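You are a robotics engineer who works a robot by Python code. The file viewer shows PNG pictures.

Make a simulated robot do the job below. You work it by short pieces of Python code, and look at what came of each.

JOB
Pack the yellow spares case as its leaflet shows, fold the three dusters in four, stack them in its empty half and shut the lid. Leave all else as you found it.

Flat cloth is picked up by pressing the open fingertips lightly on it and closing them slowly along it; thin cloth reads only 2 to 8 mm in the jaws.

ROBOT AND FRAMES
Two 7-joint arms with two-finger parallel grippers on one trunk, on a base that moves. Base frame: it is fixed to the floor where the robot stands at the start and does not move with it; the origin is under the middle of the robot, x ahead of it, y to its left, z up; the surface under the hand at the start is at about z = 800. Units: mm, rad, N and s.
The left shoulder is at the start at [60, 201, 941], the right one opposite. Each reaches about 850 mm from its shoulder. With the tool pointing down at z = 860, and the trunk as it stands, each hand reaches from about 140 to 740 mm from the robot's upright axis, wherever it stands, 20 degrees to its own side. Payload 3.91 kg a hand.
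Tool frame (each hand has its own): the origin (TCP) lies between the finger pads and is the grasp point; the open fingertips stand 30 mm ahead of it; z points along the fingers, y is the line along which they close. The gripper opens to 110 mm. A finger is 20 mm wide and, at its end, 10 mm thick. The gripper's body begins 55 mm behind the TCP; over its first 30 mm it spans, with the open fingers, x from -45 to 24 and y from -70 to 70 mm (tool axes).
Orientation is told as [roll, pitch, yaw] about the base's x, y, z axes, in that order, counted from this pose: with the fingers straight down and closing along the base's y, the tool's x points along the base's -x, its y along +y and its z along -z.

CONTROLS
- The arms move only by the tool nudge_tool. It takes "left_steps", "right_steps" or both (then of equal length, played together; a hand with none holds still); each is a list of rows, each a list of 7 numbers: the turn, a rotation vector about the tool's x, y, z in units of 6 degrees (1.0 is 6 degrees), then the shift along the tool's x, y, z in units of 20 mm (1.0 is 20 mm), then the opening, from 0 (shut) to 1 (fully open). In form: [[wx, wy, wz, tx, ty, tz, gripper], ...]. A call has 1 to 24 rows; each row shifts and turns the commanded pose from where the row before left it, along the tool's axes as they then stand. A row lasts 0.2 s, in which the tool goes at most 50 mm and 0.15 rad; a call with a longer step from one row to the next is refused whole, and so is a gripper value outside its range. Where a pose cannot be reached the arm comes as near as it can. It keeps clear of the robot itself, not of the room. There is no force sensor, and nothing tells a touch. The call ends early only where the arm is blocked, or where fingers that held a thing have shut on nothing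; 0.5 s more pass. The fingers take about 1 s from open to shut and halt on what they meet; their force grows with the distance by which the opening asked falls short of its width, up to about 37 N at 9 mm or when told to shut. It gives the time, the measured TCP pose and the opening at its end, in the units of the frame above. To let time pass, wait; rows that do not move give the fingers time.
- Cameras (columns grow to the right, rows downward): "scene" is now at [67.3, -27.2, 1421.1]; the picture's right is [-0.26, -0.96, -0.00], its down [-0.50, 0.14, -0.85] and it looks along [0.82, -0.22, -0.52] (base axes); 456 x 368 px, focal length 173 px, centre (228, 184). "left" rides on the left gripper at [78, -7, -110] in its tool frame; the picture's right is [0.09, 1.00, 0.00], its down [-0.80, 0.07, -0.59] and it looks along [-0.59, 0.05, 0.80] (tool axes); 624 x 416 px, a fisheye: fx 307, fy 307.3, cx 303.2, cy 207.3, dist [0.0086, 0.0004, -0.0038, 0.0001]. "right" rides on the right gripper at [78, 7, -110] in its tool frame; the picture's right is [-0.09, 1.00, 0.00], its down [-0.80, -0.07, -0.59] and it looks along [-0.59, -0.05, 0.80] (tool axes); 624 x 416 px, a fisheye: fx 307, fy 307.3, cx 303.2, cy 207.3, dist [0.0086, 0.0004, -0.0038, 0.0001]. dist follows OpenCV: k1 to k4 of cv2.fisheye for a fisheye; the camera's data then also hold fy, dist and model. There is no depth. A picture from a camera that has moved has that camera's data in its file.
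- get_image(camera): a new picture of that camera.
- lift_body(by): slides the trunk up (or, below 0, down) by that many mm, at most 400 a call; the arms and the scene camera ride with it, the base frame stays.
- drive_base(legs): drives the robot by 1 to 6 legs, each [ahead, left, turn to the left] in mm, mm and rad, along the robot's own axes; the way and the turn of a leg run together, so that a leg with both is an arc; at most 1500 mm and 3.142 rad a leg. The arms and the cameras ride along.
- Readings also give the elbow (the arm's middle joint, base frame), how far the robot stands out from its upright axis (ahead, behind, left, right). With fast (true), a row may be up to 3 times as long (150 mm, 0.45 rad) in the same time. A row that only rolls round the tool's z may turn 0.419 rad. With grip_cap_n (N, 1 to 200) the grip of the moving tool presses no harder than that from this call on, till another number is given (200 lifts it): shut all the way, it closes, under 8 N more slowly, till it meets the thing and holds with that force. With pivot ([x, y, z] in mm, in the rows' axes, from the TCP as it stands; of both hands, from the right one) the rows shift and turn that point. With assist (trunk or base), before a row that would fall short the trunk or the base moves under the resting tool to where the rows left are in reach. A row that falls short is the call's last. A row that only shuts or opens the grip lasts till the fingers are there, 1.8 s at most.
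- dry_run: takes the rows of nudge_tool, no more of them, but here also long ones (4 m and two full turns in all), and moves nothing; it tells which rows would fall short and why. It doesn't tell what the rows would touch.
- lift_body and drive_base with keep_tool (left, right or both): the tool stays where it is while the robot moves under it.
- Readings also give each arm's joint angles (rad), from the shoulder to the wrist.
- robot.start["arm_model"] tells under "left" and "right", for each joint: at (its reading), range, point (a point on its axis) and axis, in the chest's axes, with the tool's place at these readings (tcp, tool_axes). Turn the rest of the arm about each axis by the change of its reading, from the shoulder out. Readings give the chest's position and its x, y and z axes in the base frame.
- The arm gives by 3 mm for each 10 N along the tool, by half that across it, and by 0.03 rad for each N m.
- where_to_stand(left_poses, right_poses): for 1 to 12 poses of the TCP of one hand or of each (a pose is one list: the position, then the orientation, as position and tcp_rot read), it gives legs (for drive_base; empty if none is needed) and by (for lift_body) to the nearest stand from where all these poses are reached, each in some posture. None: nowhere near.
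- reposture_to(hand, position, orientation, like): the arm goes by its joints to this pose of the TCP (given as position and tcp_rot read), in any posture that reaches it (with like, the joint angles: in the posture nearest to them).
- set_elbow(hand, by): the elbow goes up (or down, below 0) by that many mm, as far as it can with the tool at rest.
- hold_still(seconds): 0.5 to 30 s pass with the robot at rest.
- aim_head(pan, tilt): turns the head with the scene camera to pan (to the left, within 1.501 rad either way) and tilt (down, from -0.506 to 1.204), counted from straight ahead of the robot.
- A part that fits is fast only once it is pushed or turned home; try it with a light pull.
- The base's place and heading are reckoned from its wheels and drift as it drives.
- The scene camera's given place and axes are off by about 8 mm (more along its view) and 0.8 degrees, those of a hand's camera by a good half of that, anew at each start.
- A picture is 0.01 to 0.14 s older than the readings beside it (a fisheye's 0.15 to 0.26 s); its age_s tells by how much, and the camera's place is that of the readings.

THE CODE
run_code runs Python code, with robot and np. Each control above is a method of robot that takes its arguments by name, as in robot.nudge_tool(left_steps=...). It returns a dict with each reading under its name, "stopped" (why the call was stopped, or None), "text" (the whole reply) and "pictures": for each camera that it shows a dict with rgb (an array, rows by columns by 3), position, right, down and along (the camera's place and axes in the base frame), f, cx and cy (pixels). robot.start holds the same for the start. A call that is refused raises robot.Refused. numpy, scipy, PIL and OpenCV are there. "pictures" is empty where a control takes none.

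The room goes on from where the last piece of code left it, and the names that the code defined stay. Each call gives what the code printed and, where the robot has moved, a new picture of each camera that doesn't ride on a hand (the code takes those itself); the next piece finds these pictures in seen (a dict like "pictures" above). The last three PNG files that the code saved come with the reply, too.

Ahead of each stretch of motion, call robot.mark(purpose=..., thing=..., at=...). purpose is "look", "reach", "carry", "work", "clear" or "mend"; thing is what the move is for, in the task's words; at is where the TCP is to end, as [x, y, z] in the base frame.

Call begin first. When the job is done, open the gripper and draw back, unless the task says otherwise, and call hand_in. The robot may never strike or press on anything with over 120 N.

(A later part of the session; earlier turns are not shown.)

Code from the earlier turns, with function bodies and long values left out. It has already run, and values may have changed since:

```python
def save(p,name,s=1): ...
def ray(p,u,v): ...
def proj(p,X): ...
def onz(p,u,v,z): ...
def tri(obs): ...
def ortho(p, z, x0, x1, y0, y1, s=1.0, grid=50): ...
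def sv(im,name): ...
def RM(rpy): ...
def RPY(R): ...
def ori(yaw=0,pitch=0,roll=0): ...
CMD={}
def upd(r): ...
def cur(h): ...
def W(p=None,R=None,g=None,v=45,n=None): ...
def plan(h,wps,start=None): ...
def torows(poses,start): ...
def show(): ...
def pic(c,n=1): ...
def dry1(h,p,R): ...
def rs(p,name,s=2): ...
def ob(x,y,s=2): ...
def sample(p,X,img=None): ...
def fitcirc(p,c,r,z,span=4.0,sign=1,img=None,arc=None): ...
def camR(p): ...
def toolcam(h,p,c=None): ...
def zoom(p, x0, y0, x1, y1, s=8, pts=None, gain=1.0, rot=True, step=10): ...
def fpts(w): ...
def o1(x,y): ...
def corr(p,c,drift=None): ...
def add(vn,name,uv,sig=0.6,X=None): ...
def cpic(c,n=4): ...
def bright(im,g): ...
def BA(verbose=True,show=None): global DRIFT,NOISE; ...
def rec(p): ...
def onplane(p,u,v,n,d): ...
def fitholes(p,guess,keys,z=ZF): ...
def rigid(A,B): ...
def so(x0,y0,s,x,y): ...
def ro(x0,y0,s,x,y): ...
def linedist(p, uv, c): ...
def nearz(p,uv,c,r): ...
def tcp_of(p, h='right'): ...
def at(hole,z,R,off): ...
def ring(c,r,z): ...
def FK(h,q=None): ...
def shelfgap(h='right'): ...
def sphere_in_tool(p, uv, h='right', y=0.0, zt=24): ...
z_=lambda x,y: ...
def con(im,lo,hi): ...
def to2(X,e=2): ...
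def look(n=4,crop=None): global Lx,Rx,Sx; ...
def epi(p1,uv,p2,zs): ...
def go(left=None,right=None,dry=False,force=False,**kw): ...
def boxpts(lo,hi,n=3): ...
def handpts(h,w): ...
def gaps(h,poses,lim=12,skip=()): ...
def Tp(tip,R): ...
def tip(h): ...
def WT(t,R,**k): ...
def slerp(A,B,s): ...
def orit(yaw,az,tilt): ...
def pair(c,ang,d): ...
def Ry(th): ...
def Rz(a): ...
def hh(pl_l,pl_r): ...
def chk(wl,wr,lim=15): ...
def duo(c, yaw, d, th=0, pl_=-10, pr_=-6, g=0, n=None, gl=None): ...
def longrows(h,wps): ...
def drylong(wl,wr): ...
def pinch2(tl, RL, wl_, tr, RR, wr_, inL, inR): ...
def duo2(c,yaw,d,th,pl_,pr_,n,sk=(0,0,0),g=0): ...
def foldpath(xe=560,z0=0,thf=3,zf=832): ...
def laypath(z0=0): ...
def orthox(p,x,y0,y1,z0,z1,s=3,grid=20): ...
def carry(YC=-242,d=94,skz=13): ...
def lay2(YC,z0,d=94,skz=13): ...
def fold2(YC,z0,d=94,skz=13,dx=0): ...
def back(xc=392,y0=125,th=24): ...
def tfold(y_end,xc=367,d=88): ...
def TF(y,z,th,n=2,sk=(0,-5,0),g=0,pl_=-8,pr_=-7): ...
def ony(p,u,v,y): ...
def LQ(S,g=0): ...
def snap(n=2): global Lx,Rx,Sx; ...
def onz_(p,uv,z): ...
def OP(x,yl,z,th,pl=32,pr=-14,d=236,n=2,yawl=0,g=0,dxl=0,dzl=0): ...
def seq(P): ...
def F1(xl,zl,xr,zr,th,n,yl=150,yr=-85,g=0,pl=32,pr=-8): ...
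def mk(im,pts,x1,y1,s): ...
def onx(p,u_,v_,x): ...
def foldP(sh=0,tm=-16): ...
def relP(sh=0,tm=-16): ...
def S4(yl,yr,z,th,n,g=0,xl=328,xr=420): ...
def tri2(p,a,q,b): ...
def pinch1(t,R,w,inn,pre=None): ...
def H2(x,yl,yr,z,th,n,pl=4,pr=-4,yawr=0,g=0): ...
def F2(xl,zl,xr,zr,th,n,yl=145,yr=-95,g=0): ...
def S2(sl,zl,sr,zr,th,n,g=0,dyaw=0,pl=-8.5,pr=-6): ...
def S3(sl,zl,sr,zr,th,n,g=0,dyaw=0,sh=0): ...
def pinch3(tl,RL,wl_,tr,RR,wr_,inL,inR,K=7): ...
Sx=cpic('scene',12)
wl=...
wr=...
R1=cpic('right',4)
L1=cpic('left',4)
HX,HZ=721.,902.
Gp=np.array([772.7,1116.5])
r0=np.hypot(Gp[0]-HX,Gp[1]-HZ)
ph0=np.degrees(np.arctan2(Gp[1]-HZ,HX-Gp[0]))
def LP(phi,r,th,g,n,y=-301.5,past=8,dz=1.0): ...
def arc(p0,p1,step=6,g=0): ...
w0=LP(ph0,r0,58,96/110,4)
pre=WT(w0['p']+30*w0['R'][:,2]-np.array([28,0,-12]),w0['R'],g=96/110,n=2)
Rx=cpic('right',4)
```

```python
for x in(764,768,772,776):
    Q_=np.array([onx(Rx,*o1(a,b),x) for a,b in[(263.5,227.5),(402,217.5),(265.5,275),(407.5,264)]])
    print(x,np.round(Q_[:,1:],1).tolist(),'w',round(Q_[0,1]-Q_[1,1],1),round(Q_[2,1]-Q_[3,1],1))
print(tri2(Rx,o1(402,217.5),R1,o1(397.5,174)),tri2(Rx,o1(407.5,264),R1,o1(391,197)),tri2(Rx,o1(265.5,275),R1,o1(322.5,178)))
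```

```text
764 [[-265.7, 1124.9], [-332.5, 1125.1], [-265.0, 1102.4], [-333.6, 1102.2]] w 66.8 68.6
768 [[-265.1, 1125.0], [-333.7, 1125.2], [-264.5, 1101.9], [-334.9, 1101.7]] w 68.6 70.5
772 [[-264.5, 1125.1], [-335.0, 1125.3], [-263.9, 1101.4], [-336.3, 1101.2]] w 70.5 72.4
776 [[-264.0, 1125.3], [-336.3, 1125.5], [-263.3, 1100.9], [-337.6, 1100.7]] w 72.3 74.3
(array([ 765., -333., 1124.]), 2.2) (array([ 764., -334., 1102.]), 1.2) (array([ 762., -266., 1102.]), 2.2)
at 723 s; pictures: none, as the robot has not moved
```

```python
robot.mark(purpose='reach',thing='lid of the spares case: grip the tab',at=list(w0['p']))
r=go(right=[LP(ph0,r0,58,0.45,1),LP(ph0,r0,58,0.45,2)],cmd=True,grip_cap_n=12)
Rx=cpic('right',3)
sv(zoom(Rx,190,170,480,330,4,step=10),'b.png')
print(tip('right'))
```

```text
rows 3
left [ 394.8   62.3 1028.2] [  5.9  -8.2 -35.4] w 80.6 elbow [132.0, 278.0, 1221.0] q [1.185, 0.571, 1.758, 1.934, -0.956, 1.477, 0.162]
right [ 753.7 -299.2 1129.3] [ -0.6 -58.3   0.6] w 69.9 elbow [267.0, -307.0, 1268.0] q [-0.654, 0.881, -0.81, 0.995, 0.194, 0.457, 0.054]
t 726.0 base [2.1, -180.1, -0.0] chest [2.2, -178.4, 1011.6]
[ 779.2 -299.2 1113.5]
at 726 s; pictures: scene, b.png
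```

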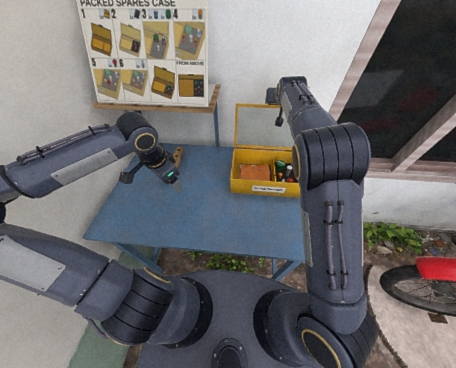

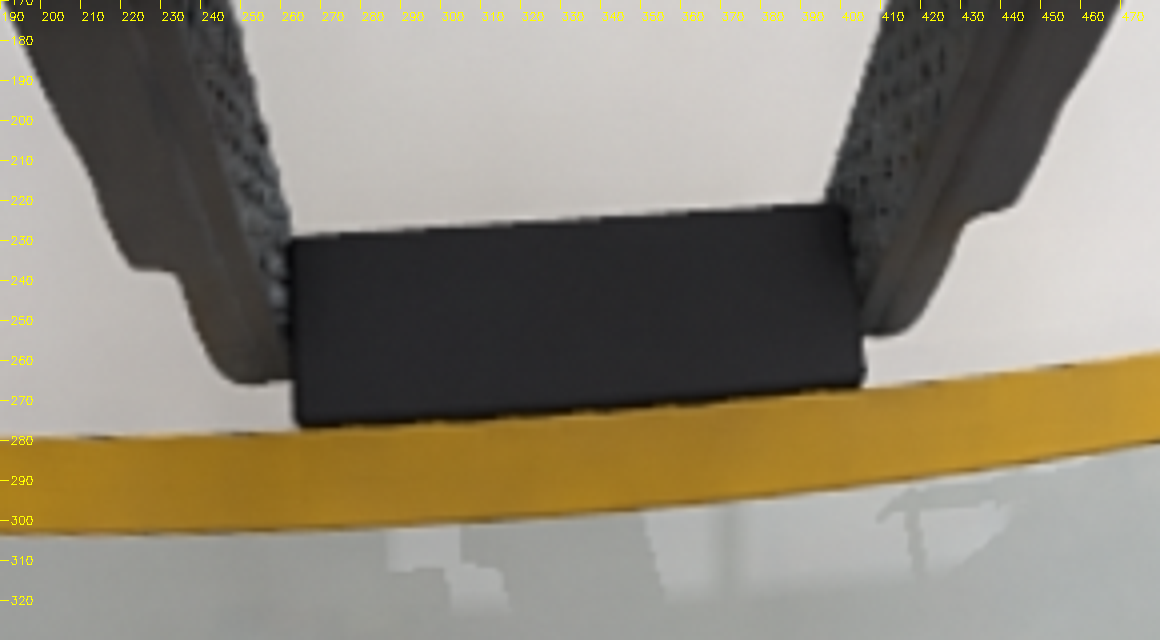

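```python
wr=arc(ph0,55,4.5,g=0.45)
robot.mark(purpose='work',thing='lid of the spares case: shut it',at=list(LP(0,r0,30,0,1)['p']))
r=go(right=wr,cmd=True)
Rx=cpic('right',3); Sx=cpic('scene',4)
sv(zoom(Rx,100,140,560,416,2,step=20),'b.png')
sv(zoom(Sx,215,90,335,210,7,rot=False),'a.png')
print(tip('right'),CMD['right'][0]+30*CMD['right'][1][:,2])
```

```text
rows 11
left [ 395.1   61.7 1028.3] [  5.9  -8.2 -35.4] w 80.6 elbow [133.0, 277.0, 1221.0] q [1.183, 0.571, 1.758, 1.934, -0.955, 1.478, 0.162]
right [ 579.7 -298.7 1097.5] [  0.1 -45.4   0. ] w 69.9 elbow [134.0, -321.0, 1336.0] q [-1.152, 0.574, -1.084, 1.634, 0.054, 0.476, 0.147]
t 728.6 base [2.1, -180.1, -0.0] chest [2.5, -178.8, 1011.3]
[ 601.1 -298.6 1076.4] [ 600.9 -300.6 1078.1]
at 729 s; pictures: scene, b.png, a.png
```

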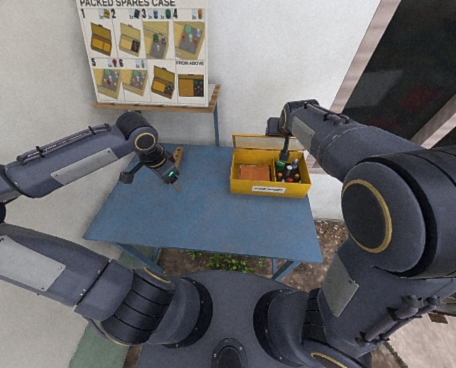

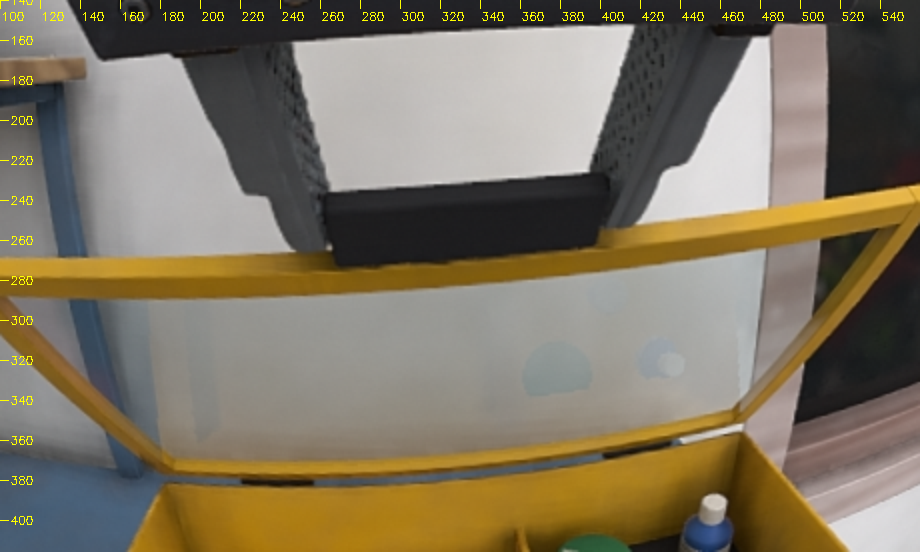

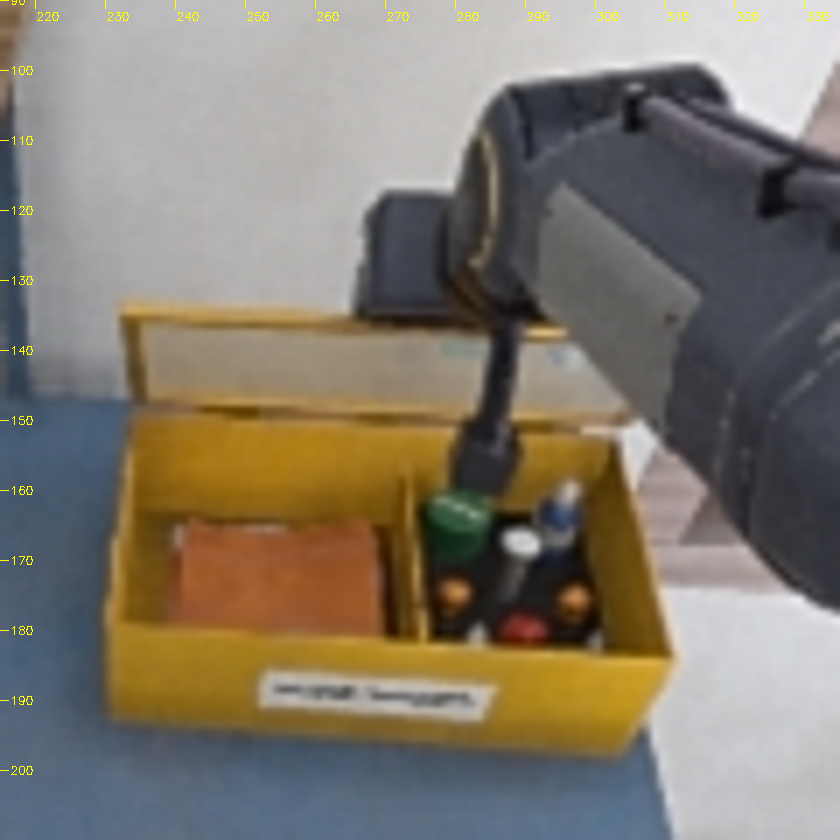

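```python
wr=arc(55,10,4.5,g=0.45)+arc(10,2,2.7,g=0.45)+arc(2,-0.2,1.1,g=0.45)
print(gaps('right',plan('right',wr),lim=25,skip=['lid%d'%i for i in range(8)]))
r=go(right=wr,cmd=True)
Rx=cpic('right',4); Sx=cpic('scene',4)
sv(zoom(Rx,60,140,600,416,2,step=20),'b.png')
sv(zoom(Sx,215,120,335,220,8,rot=False),'a.png')
print(tip('right'),CMD['right'][0]+30*CMD['right'][1][:,2])
```

```text
{('finger', 'caseF'): (4.4, 14)}
rows 15
left [ 394.1   61.6 1028.7] [  5.9  -8.2 -35.4] w 80.6 elbow [133.0, 277.0, 1221.0] q [1.182, 0.571, 1.754, 1.934, -0.956, 1.477, 0.162]
right [ 490.1 -298.4  925.7] [ -0.3 -30.7   0.3] w 69.9 elbow [166.0, -310.0, 1324.0] q [-1.025, 0.651, -0.897, 2.012, 0.099, 0.246, 0.155]
t 731.9 base [2.1, -180.1, -0.0] chest [1.0, -178.9, 1011.7]
[ 505.4 -298.5  899.9] [ 505.2 -299.5  895.3]
at 732 s; pictures: scene, b.png, a.png
```

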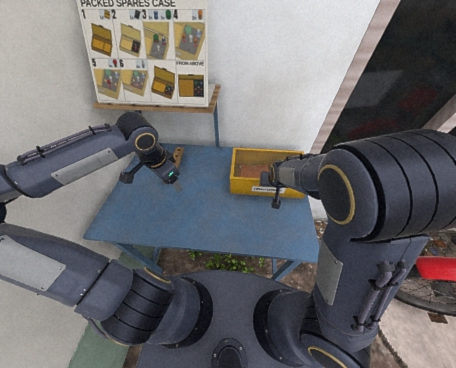

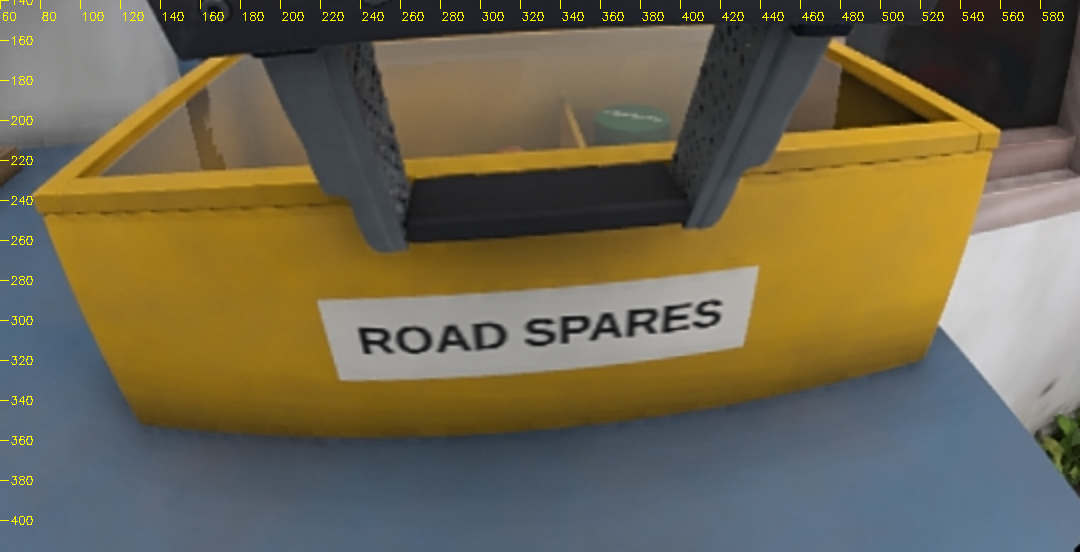

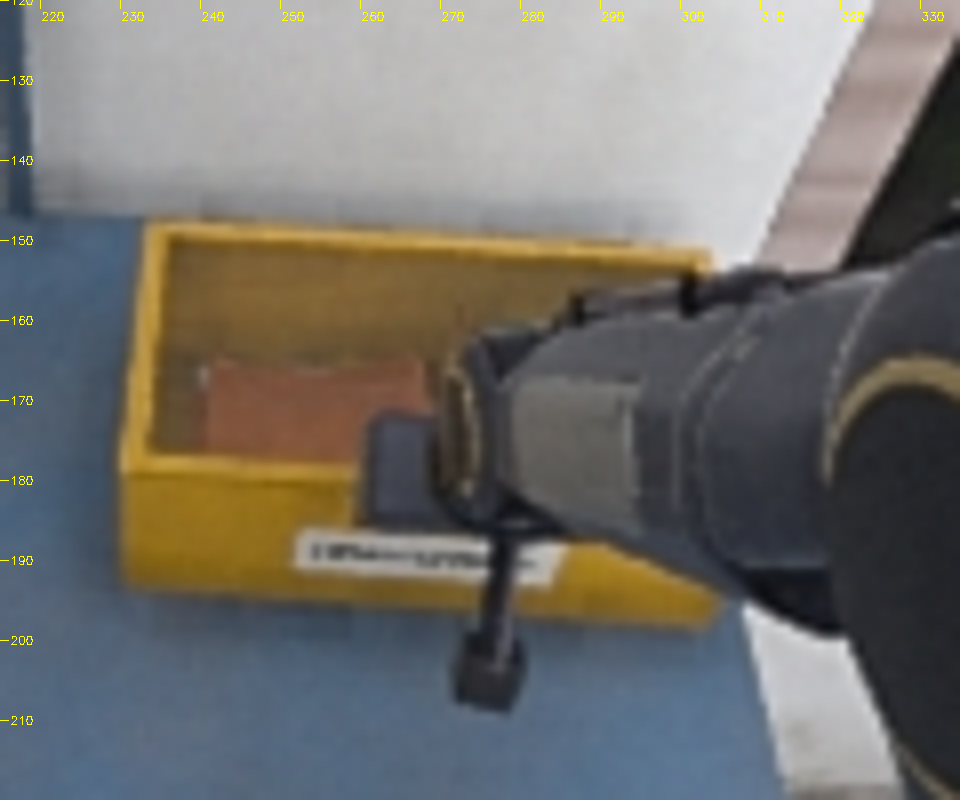

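```python
w1=LP(1.1,r0,30,0.45,1,y=-299.5); w2=LP(1.1,r0,30,100/110,3,y=-299.5)
wr=[w1,w2,WT(np.array([470,-300,940.]),Ry(28)@ori(0,0,0),g=100/110,n=3),WT(np.array([400,-370,1000.]),Ry(15)@ori(10,0,0),g=100/110,n=5)]
print(gaps('right',plan('right',wr),lim=25,skip=['lid%d'%i for i in range(8)]))
robot.mark(purpose='clear',thing='lid of the spares case',at=list(wr[-1]['p']))
r=go(right=wr[:3],cmd=True)
R2=cpic('right',4)
r=go(right=wr[3:],cmd=True)
look(8)
sv(zoom(R2,40,140,620,416,2,step=20),'b.png')
sv(zoom(Sx,215,130,325,215,9,rot=False),'a.png')
sv(zoom(Sx,70,0,340,290,4,rot=False,step=20),'c.png')
```

```text
{('finger', 'caseF'): (7.5, 0)}
rows 7
left [ 394.8   61.9 1028.3] [  5.9  -8.2 -35.4] w 80.6 elbow [133.0, 277.0, 1220.0] q [1.18, 0.571, 1.754, 1.93, -0.955, 1.478, 0.161]
right [ 455.3 -297.6  966.1] [ -0.3 -28.1   0.3] w 99.9 elbow [112.0, -320.0, 1339.0] q [-1.272, 0.557, -1.103, 2.049, 0.086, 0.421, 0.169]
t 734.3 base [2.1, -180.1, -0.0] chest [1.6, -178.6, 1010.9]
rows 5
left [ 395.    61.5 1028.4] [  5.9  -8.2 -35.4] w 80.6 elbow [133.0, 277.0, 1220.0] q [1.18, 0.571, 1.752, 1.93, -0.955, 1.478, 0.161]
right [ 391.  -367.9 1028.2] [ -3.  -14.7  10.5] w 99.9 elbow [55.0, -432.0, 1345.0] q [-1.616, 0.197, -1.445, 2.0, -0.239, 0.929, 0.089]
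t 736.5 base [2.1, -180.1, -0.0] chest [1.5, -178.9, 1010.9]
at 737 s; pictures: scene, b.png, a.png, c.png
```

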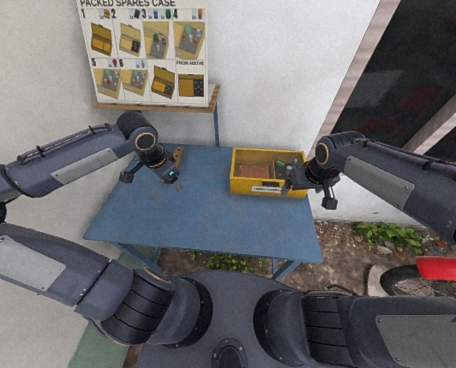

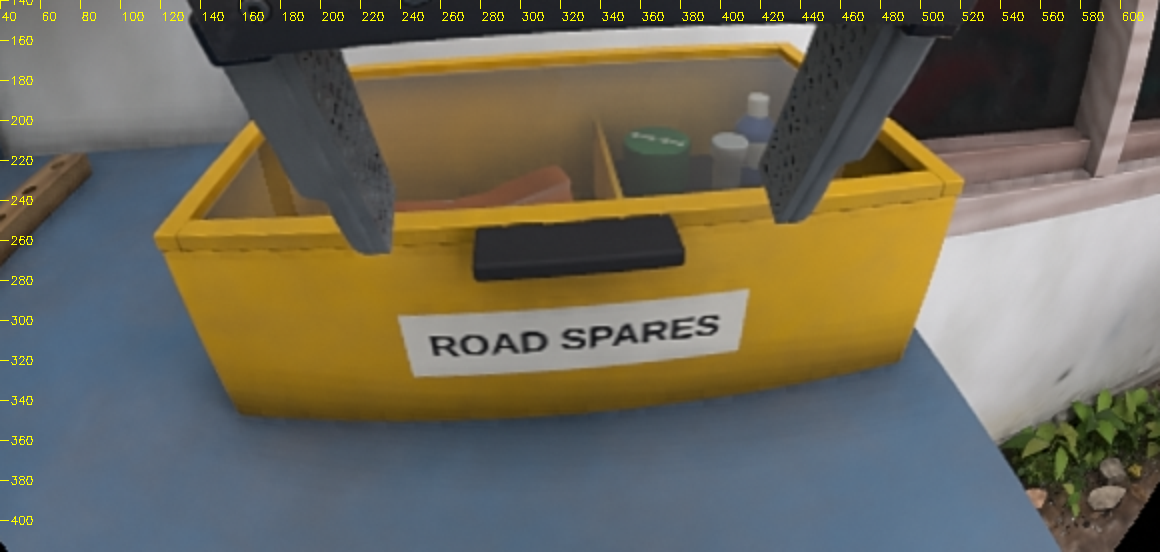

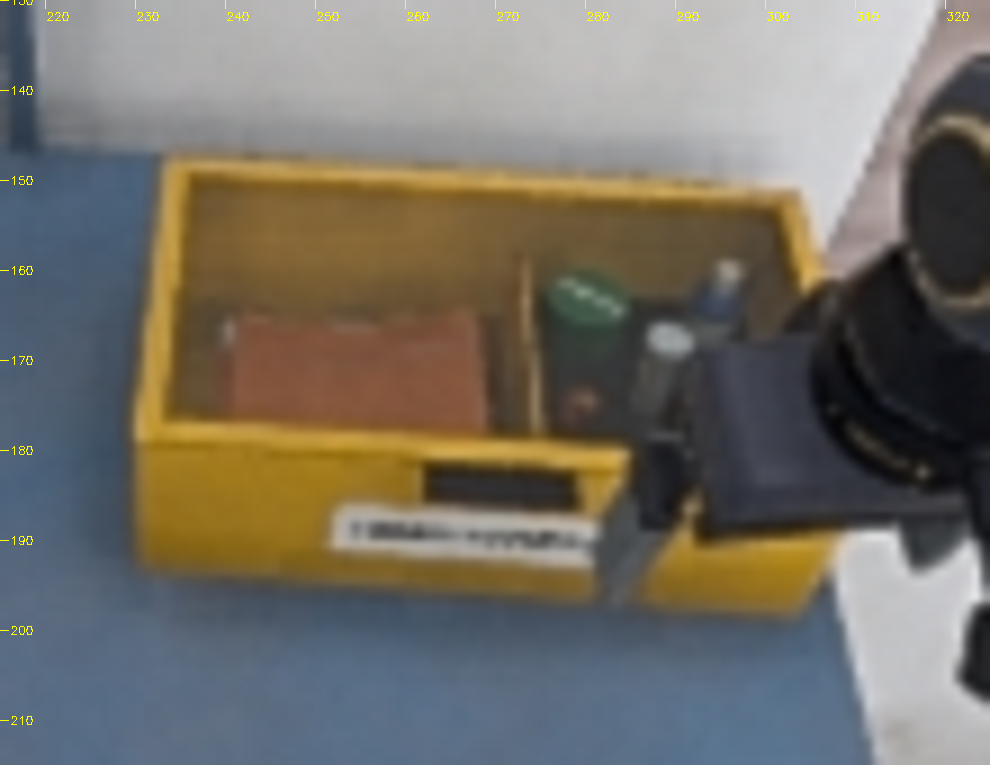

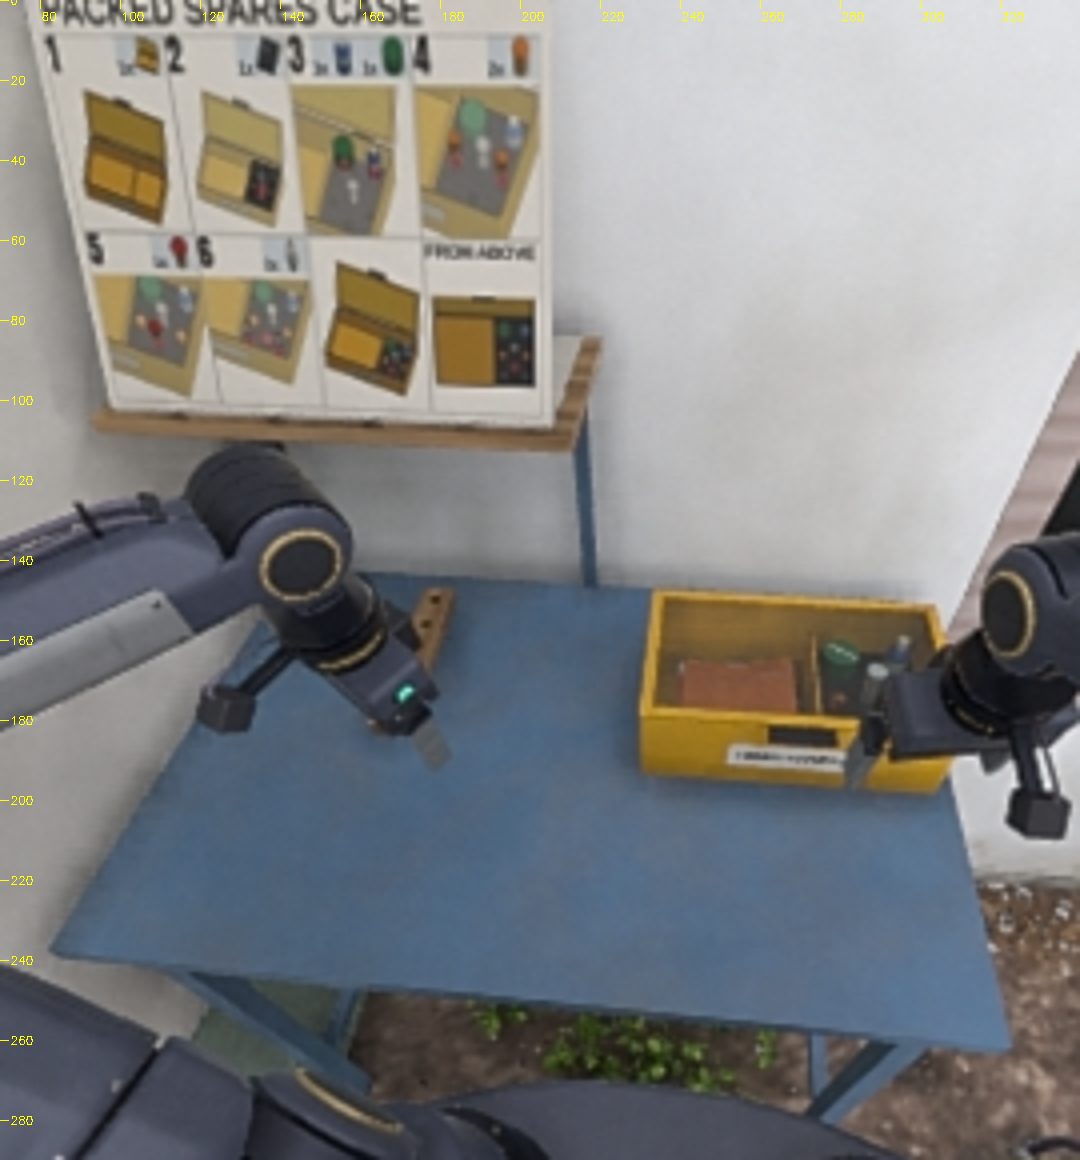

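Request:
hand_in()

```text
Handed in.
```

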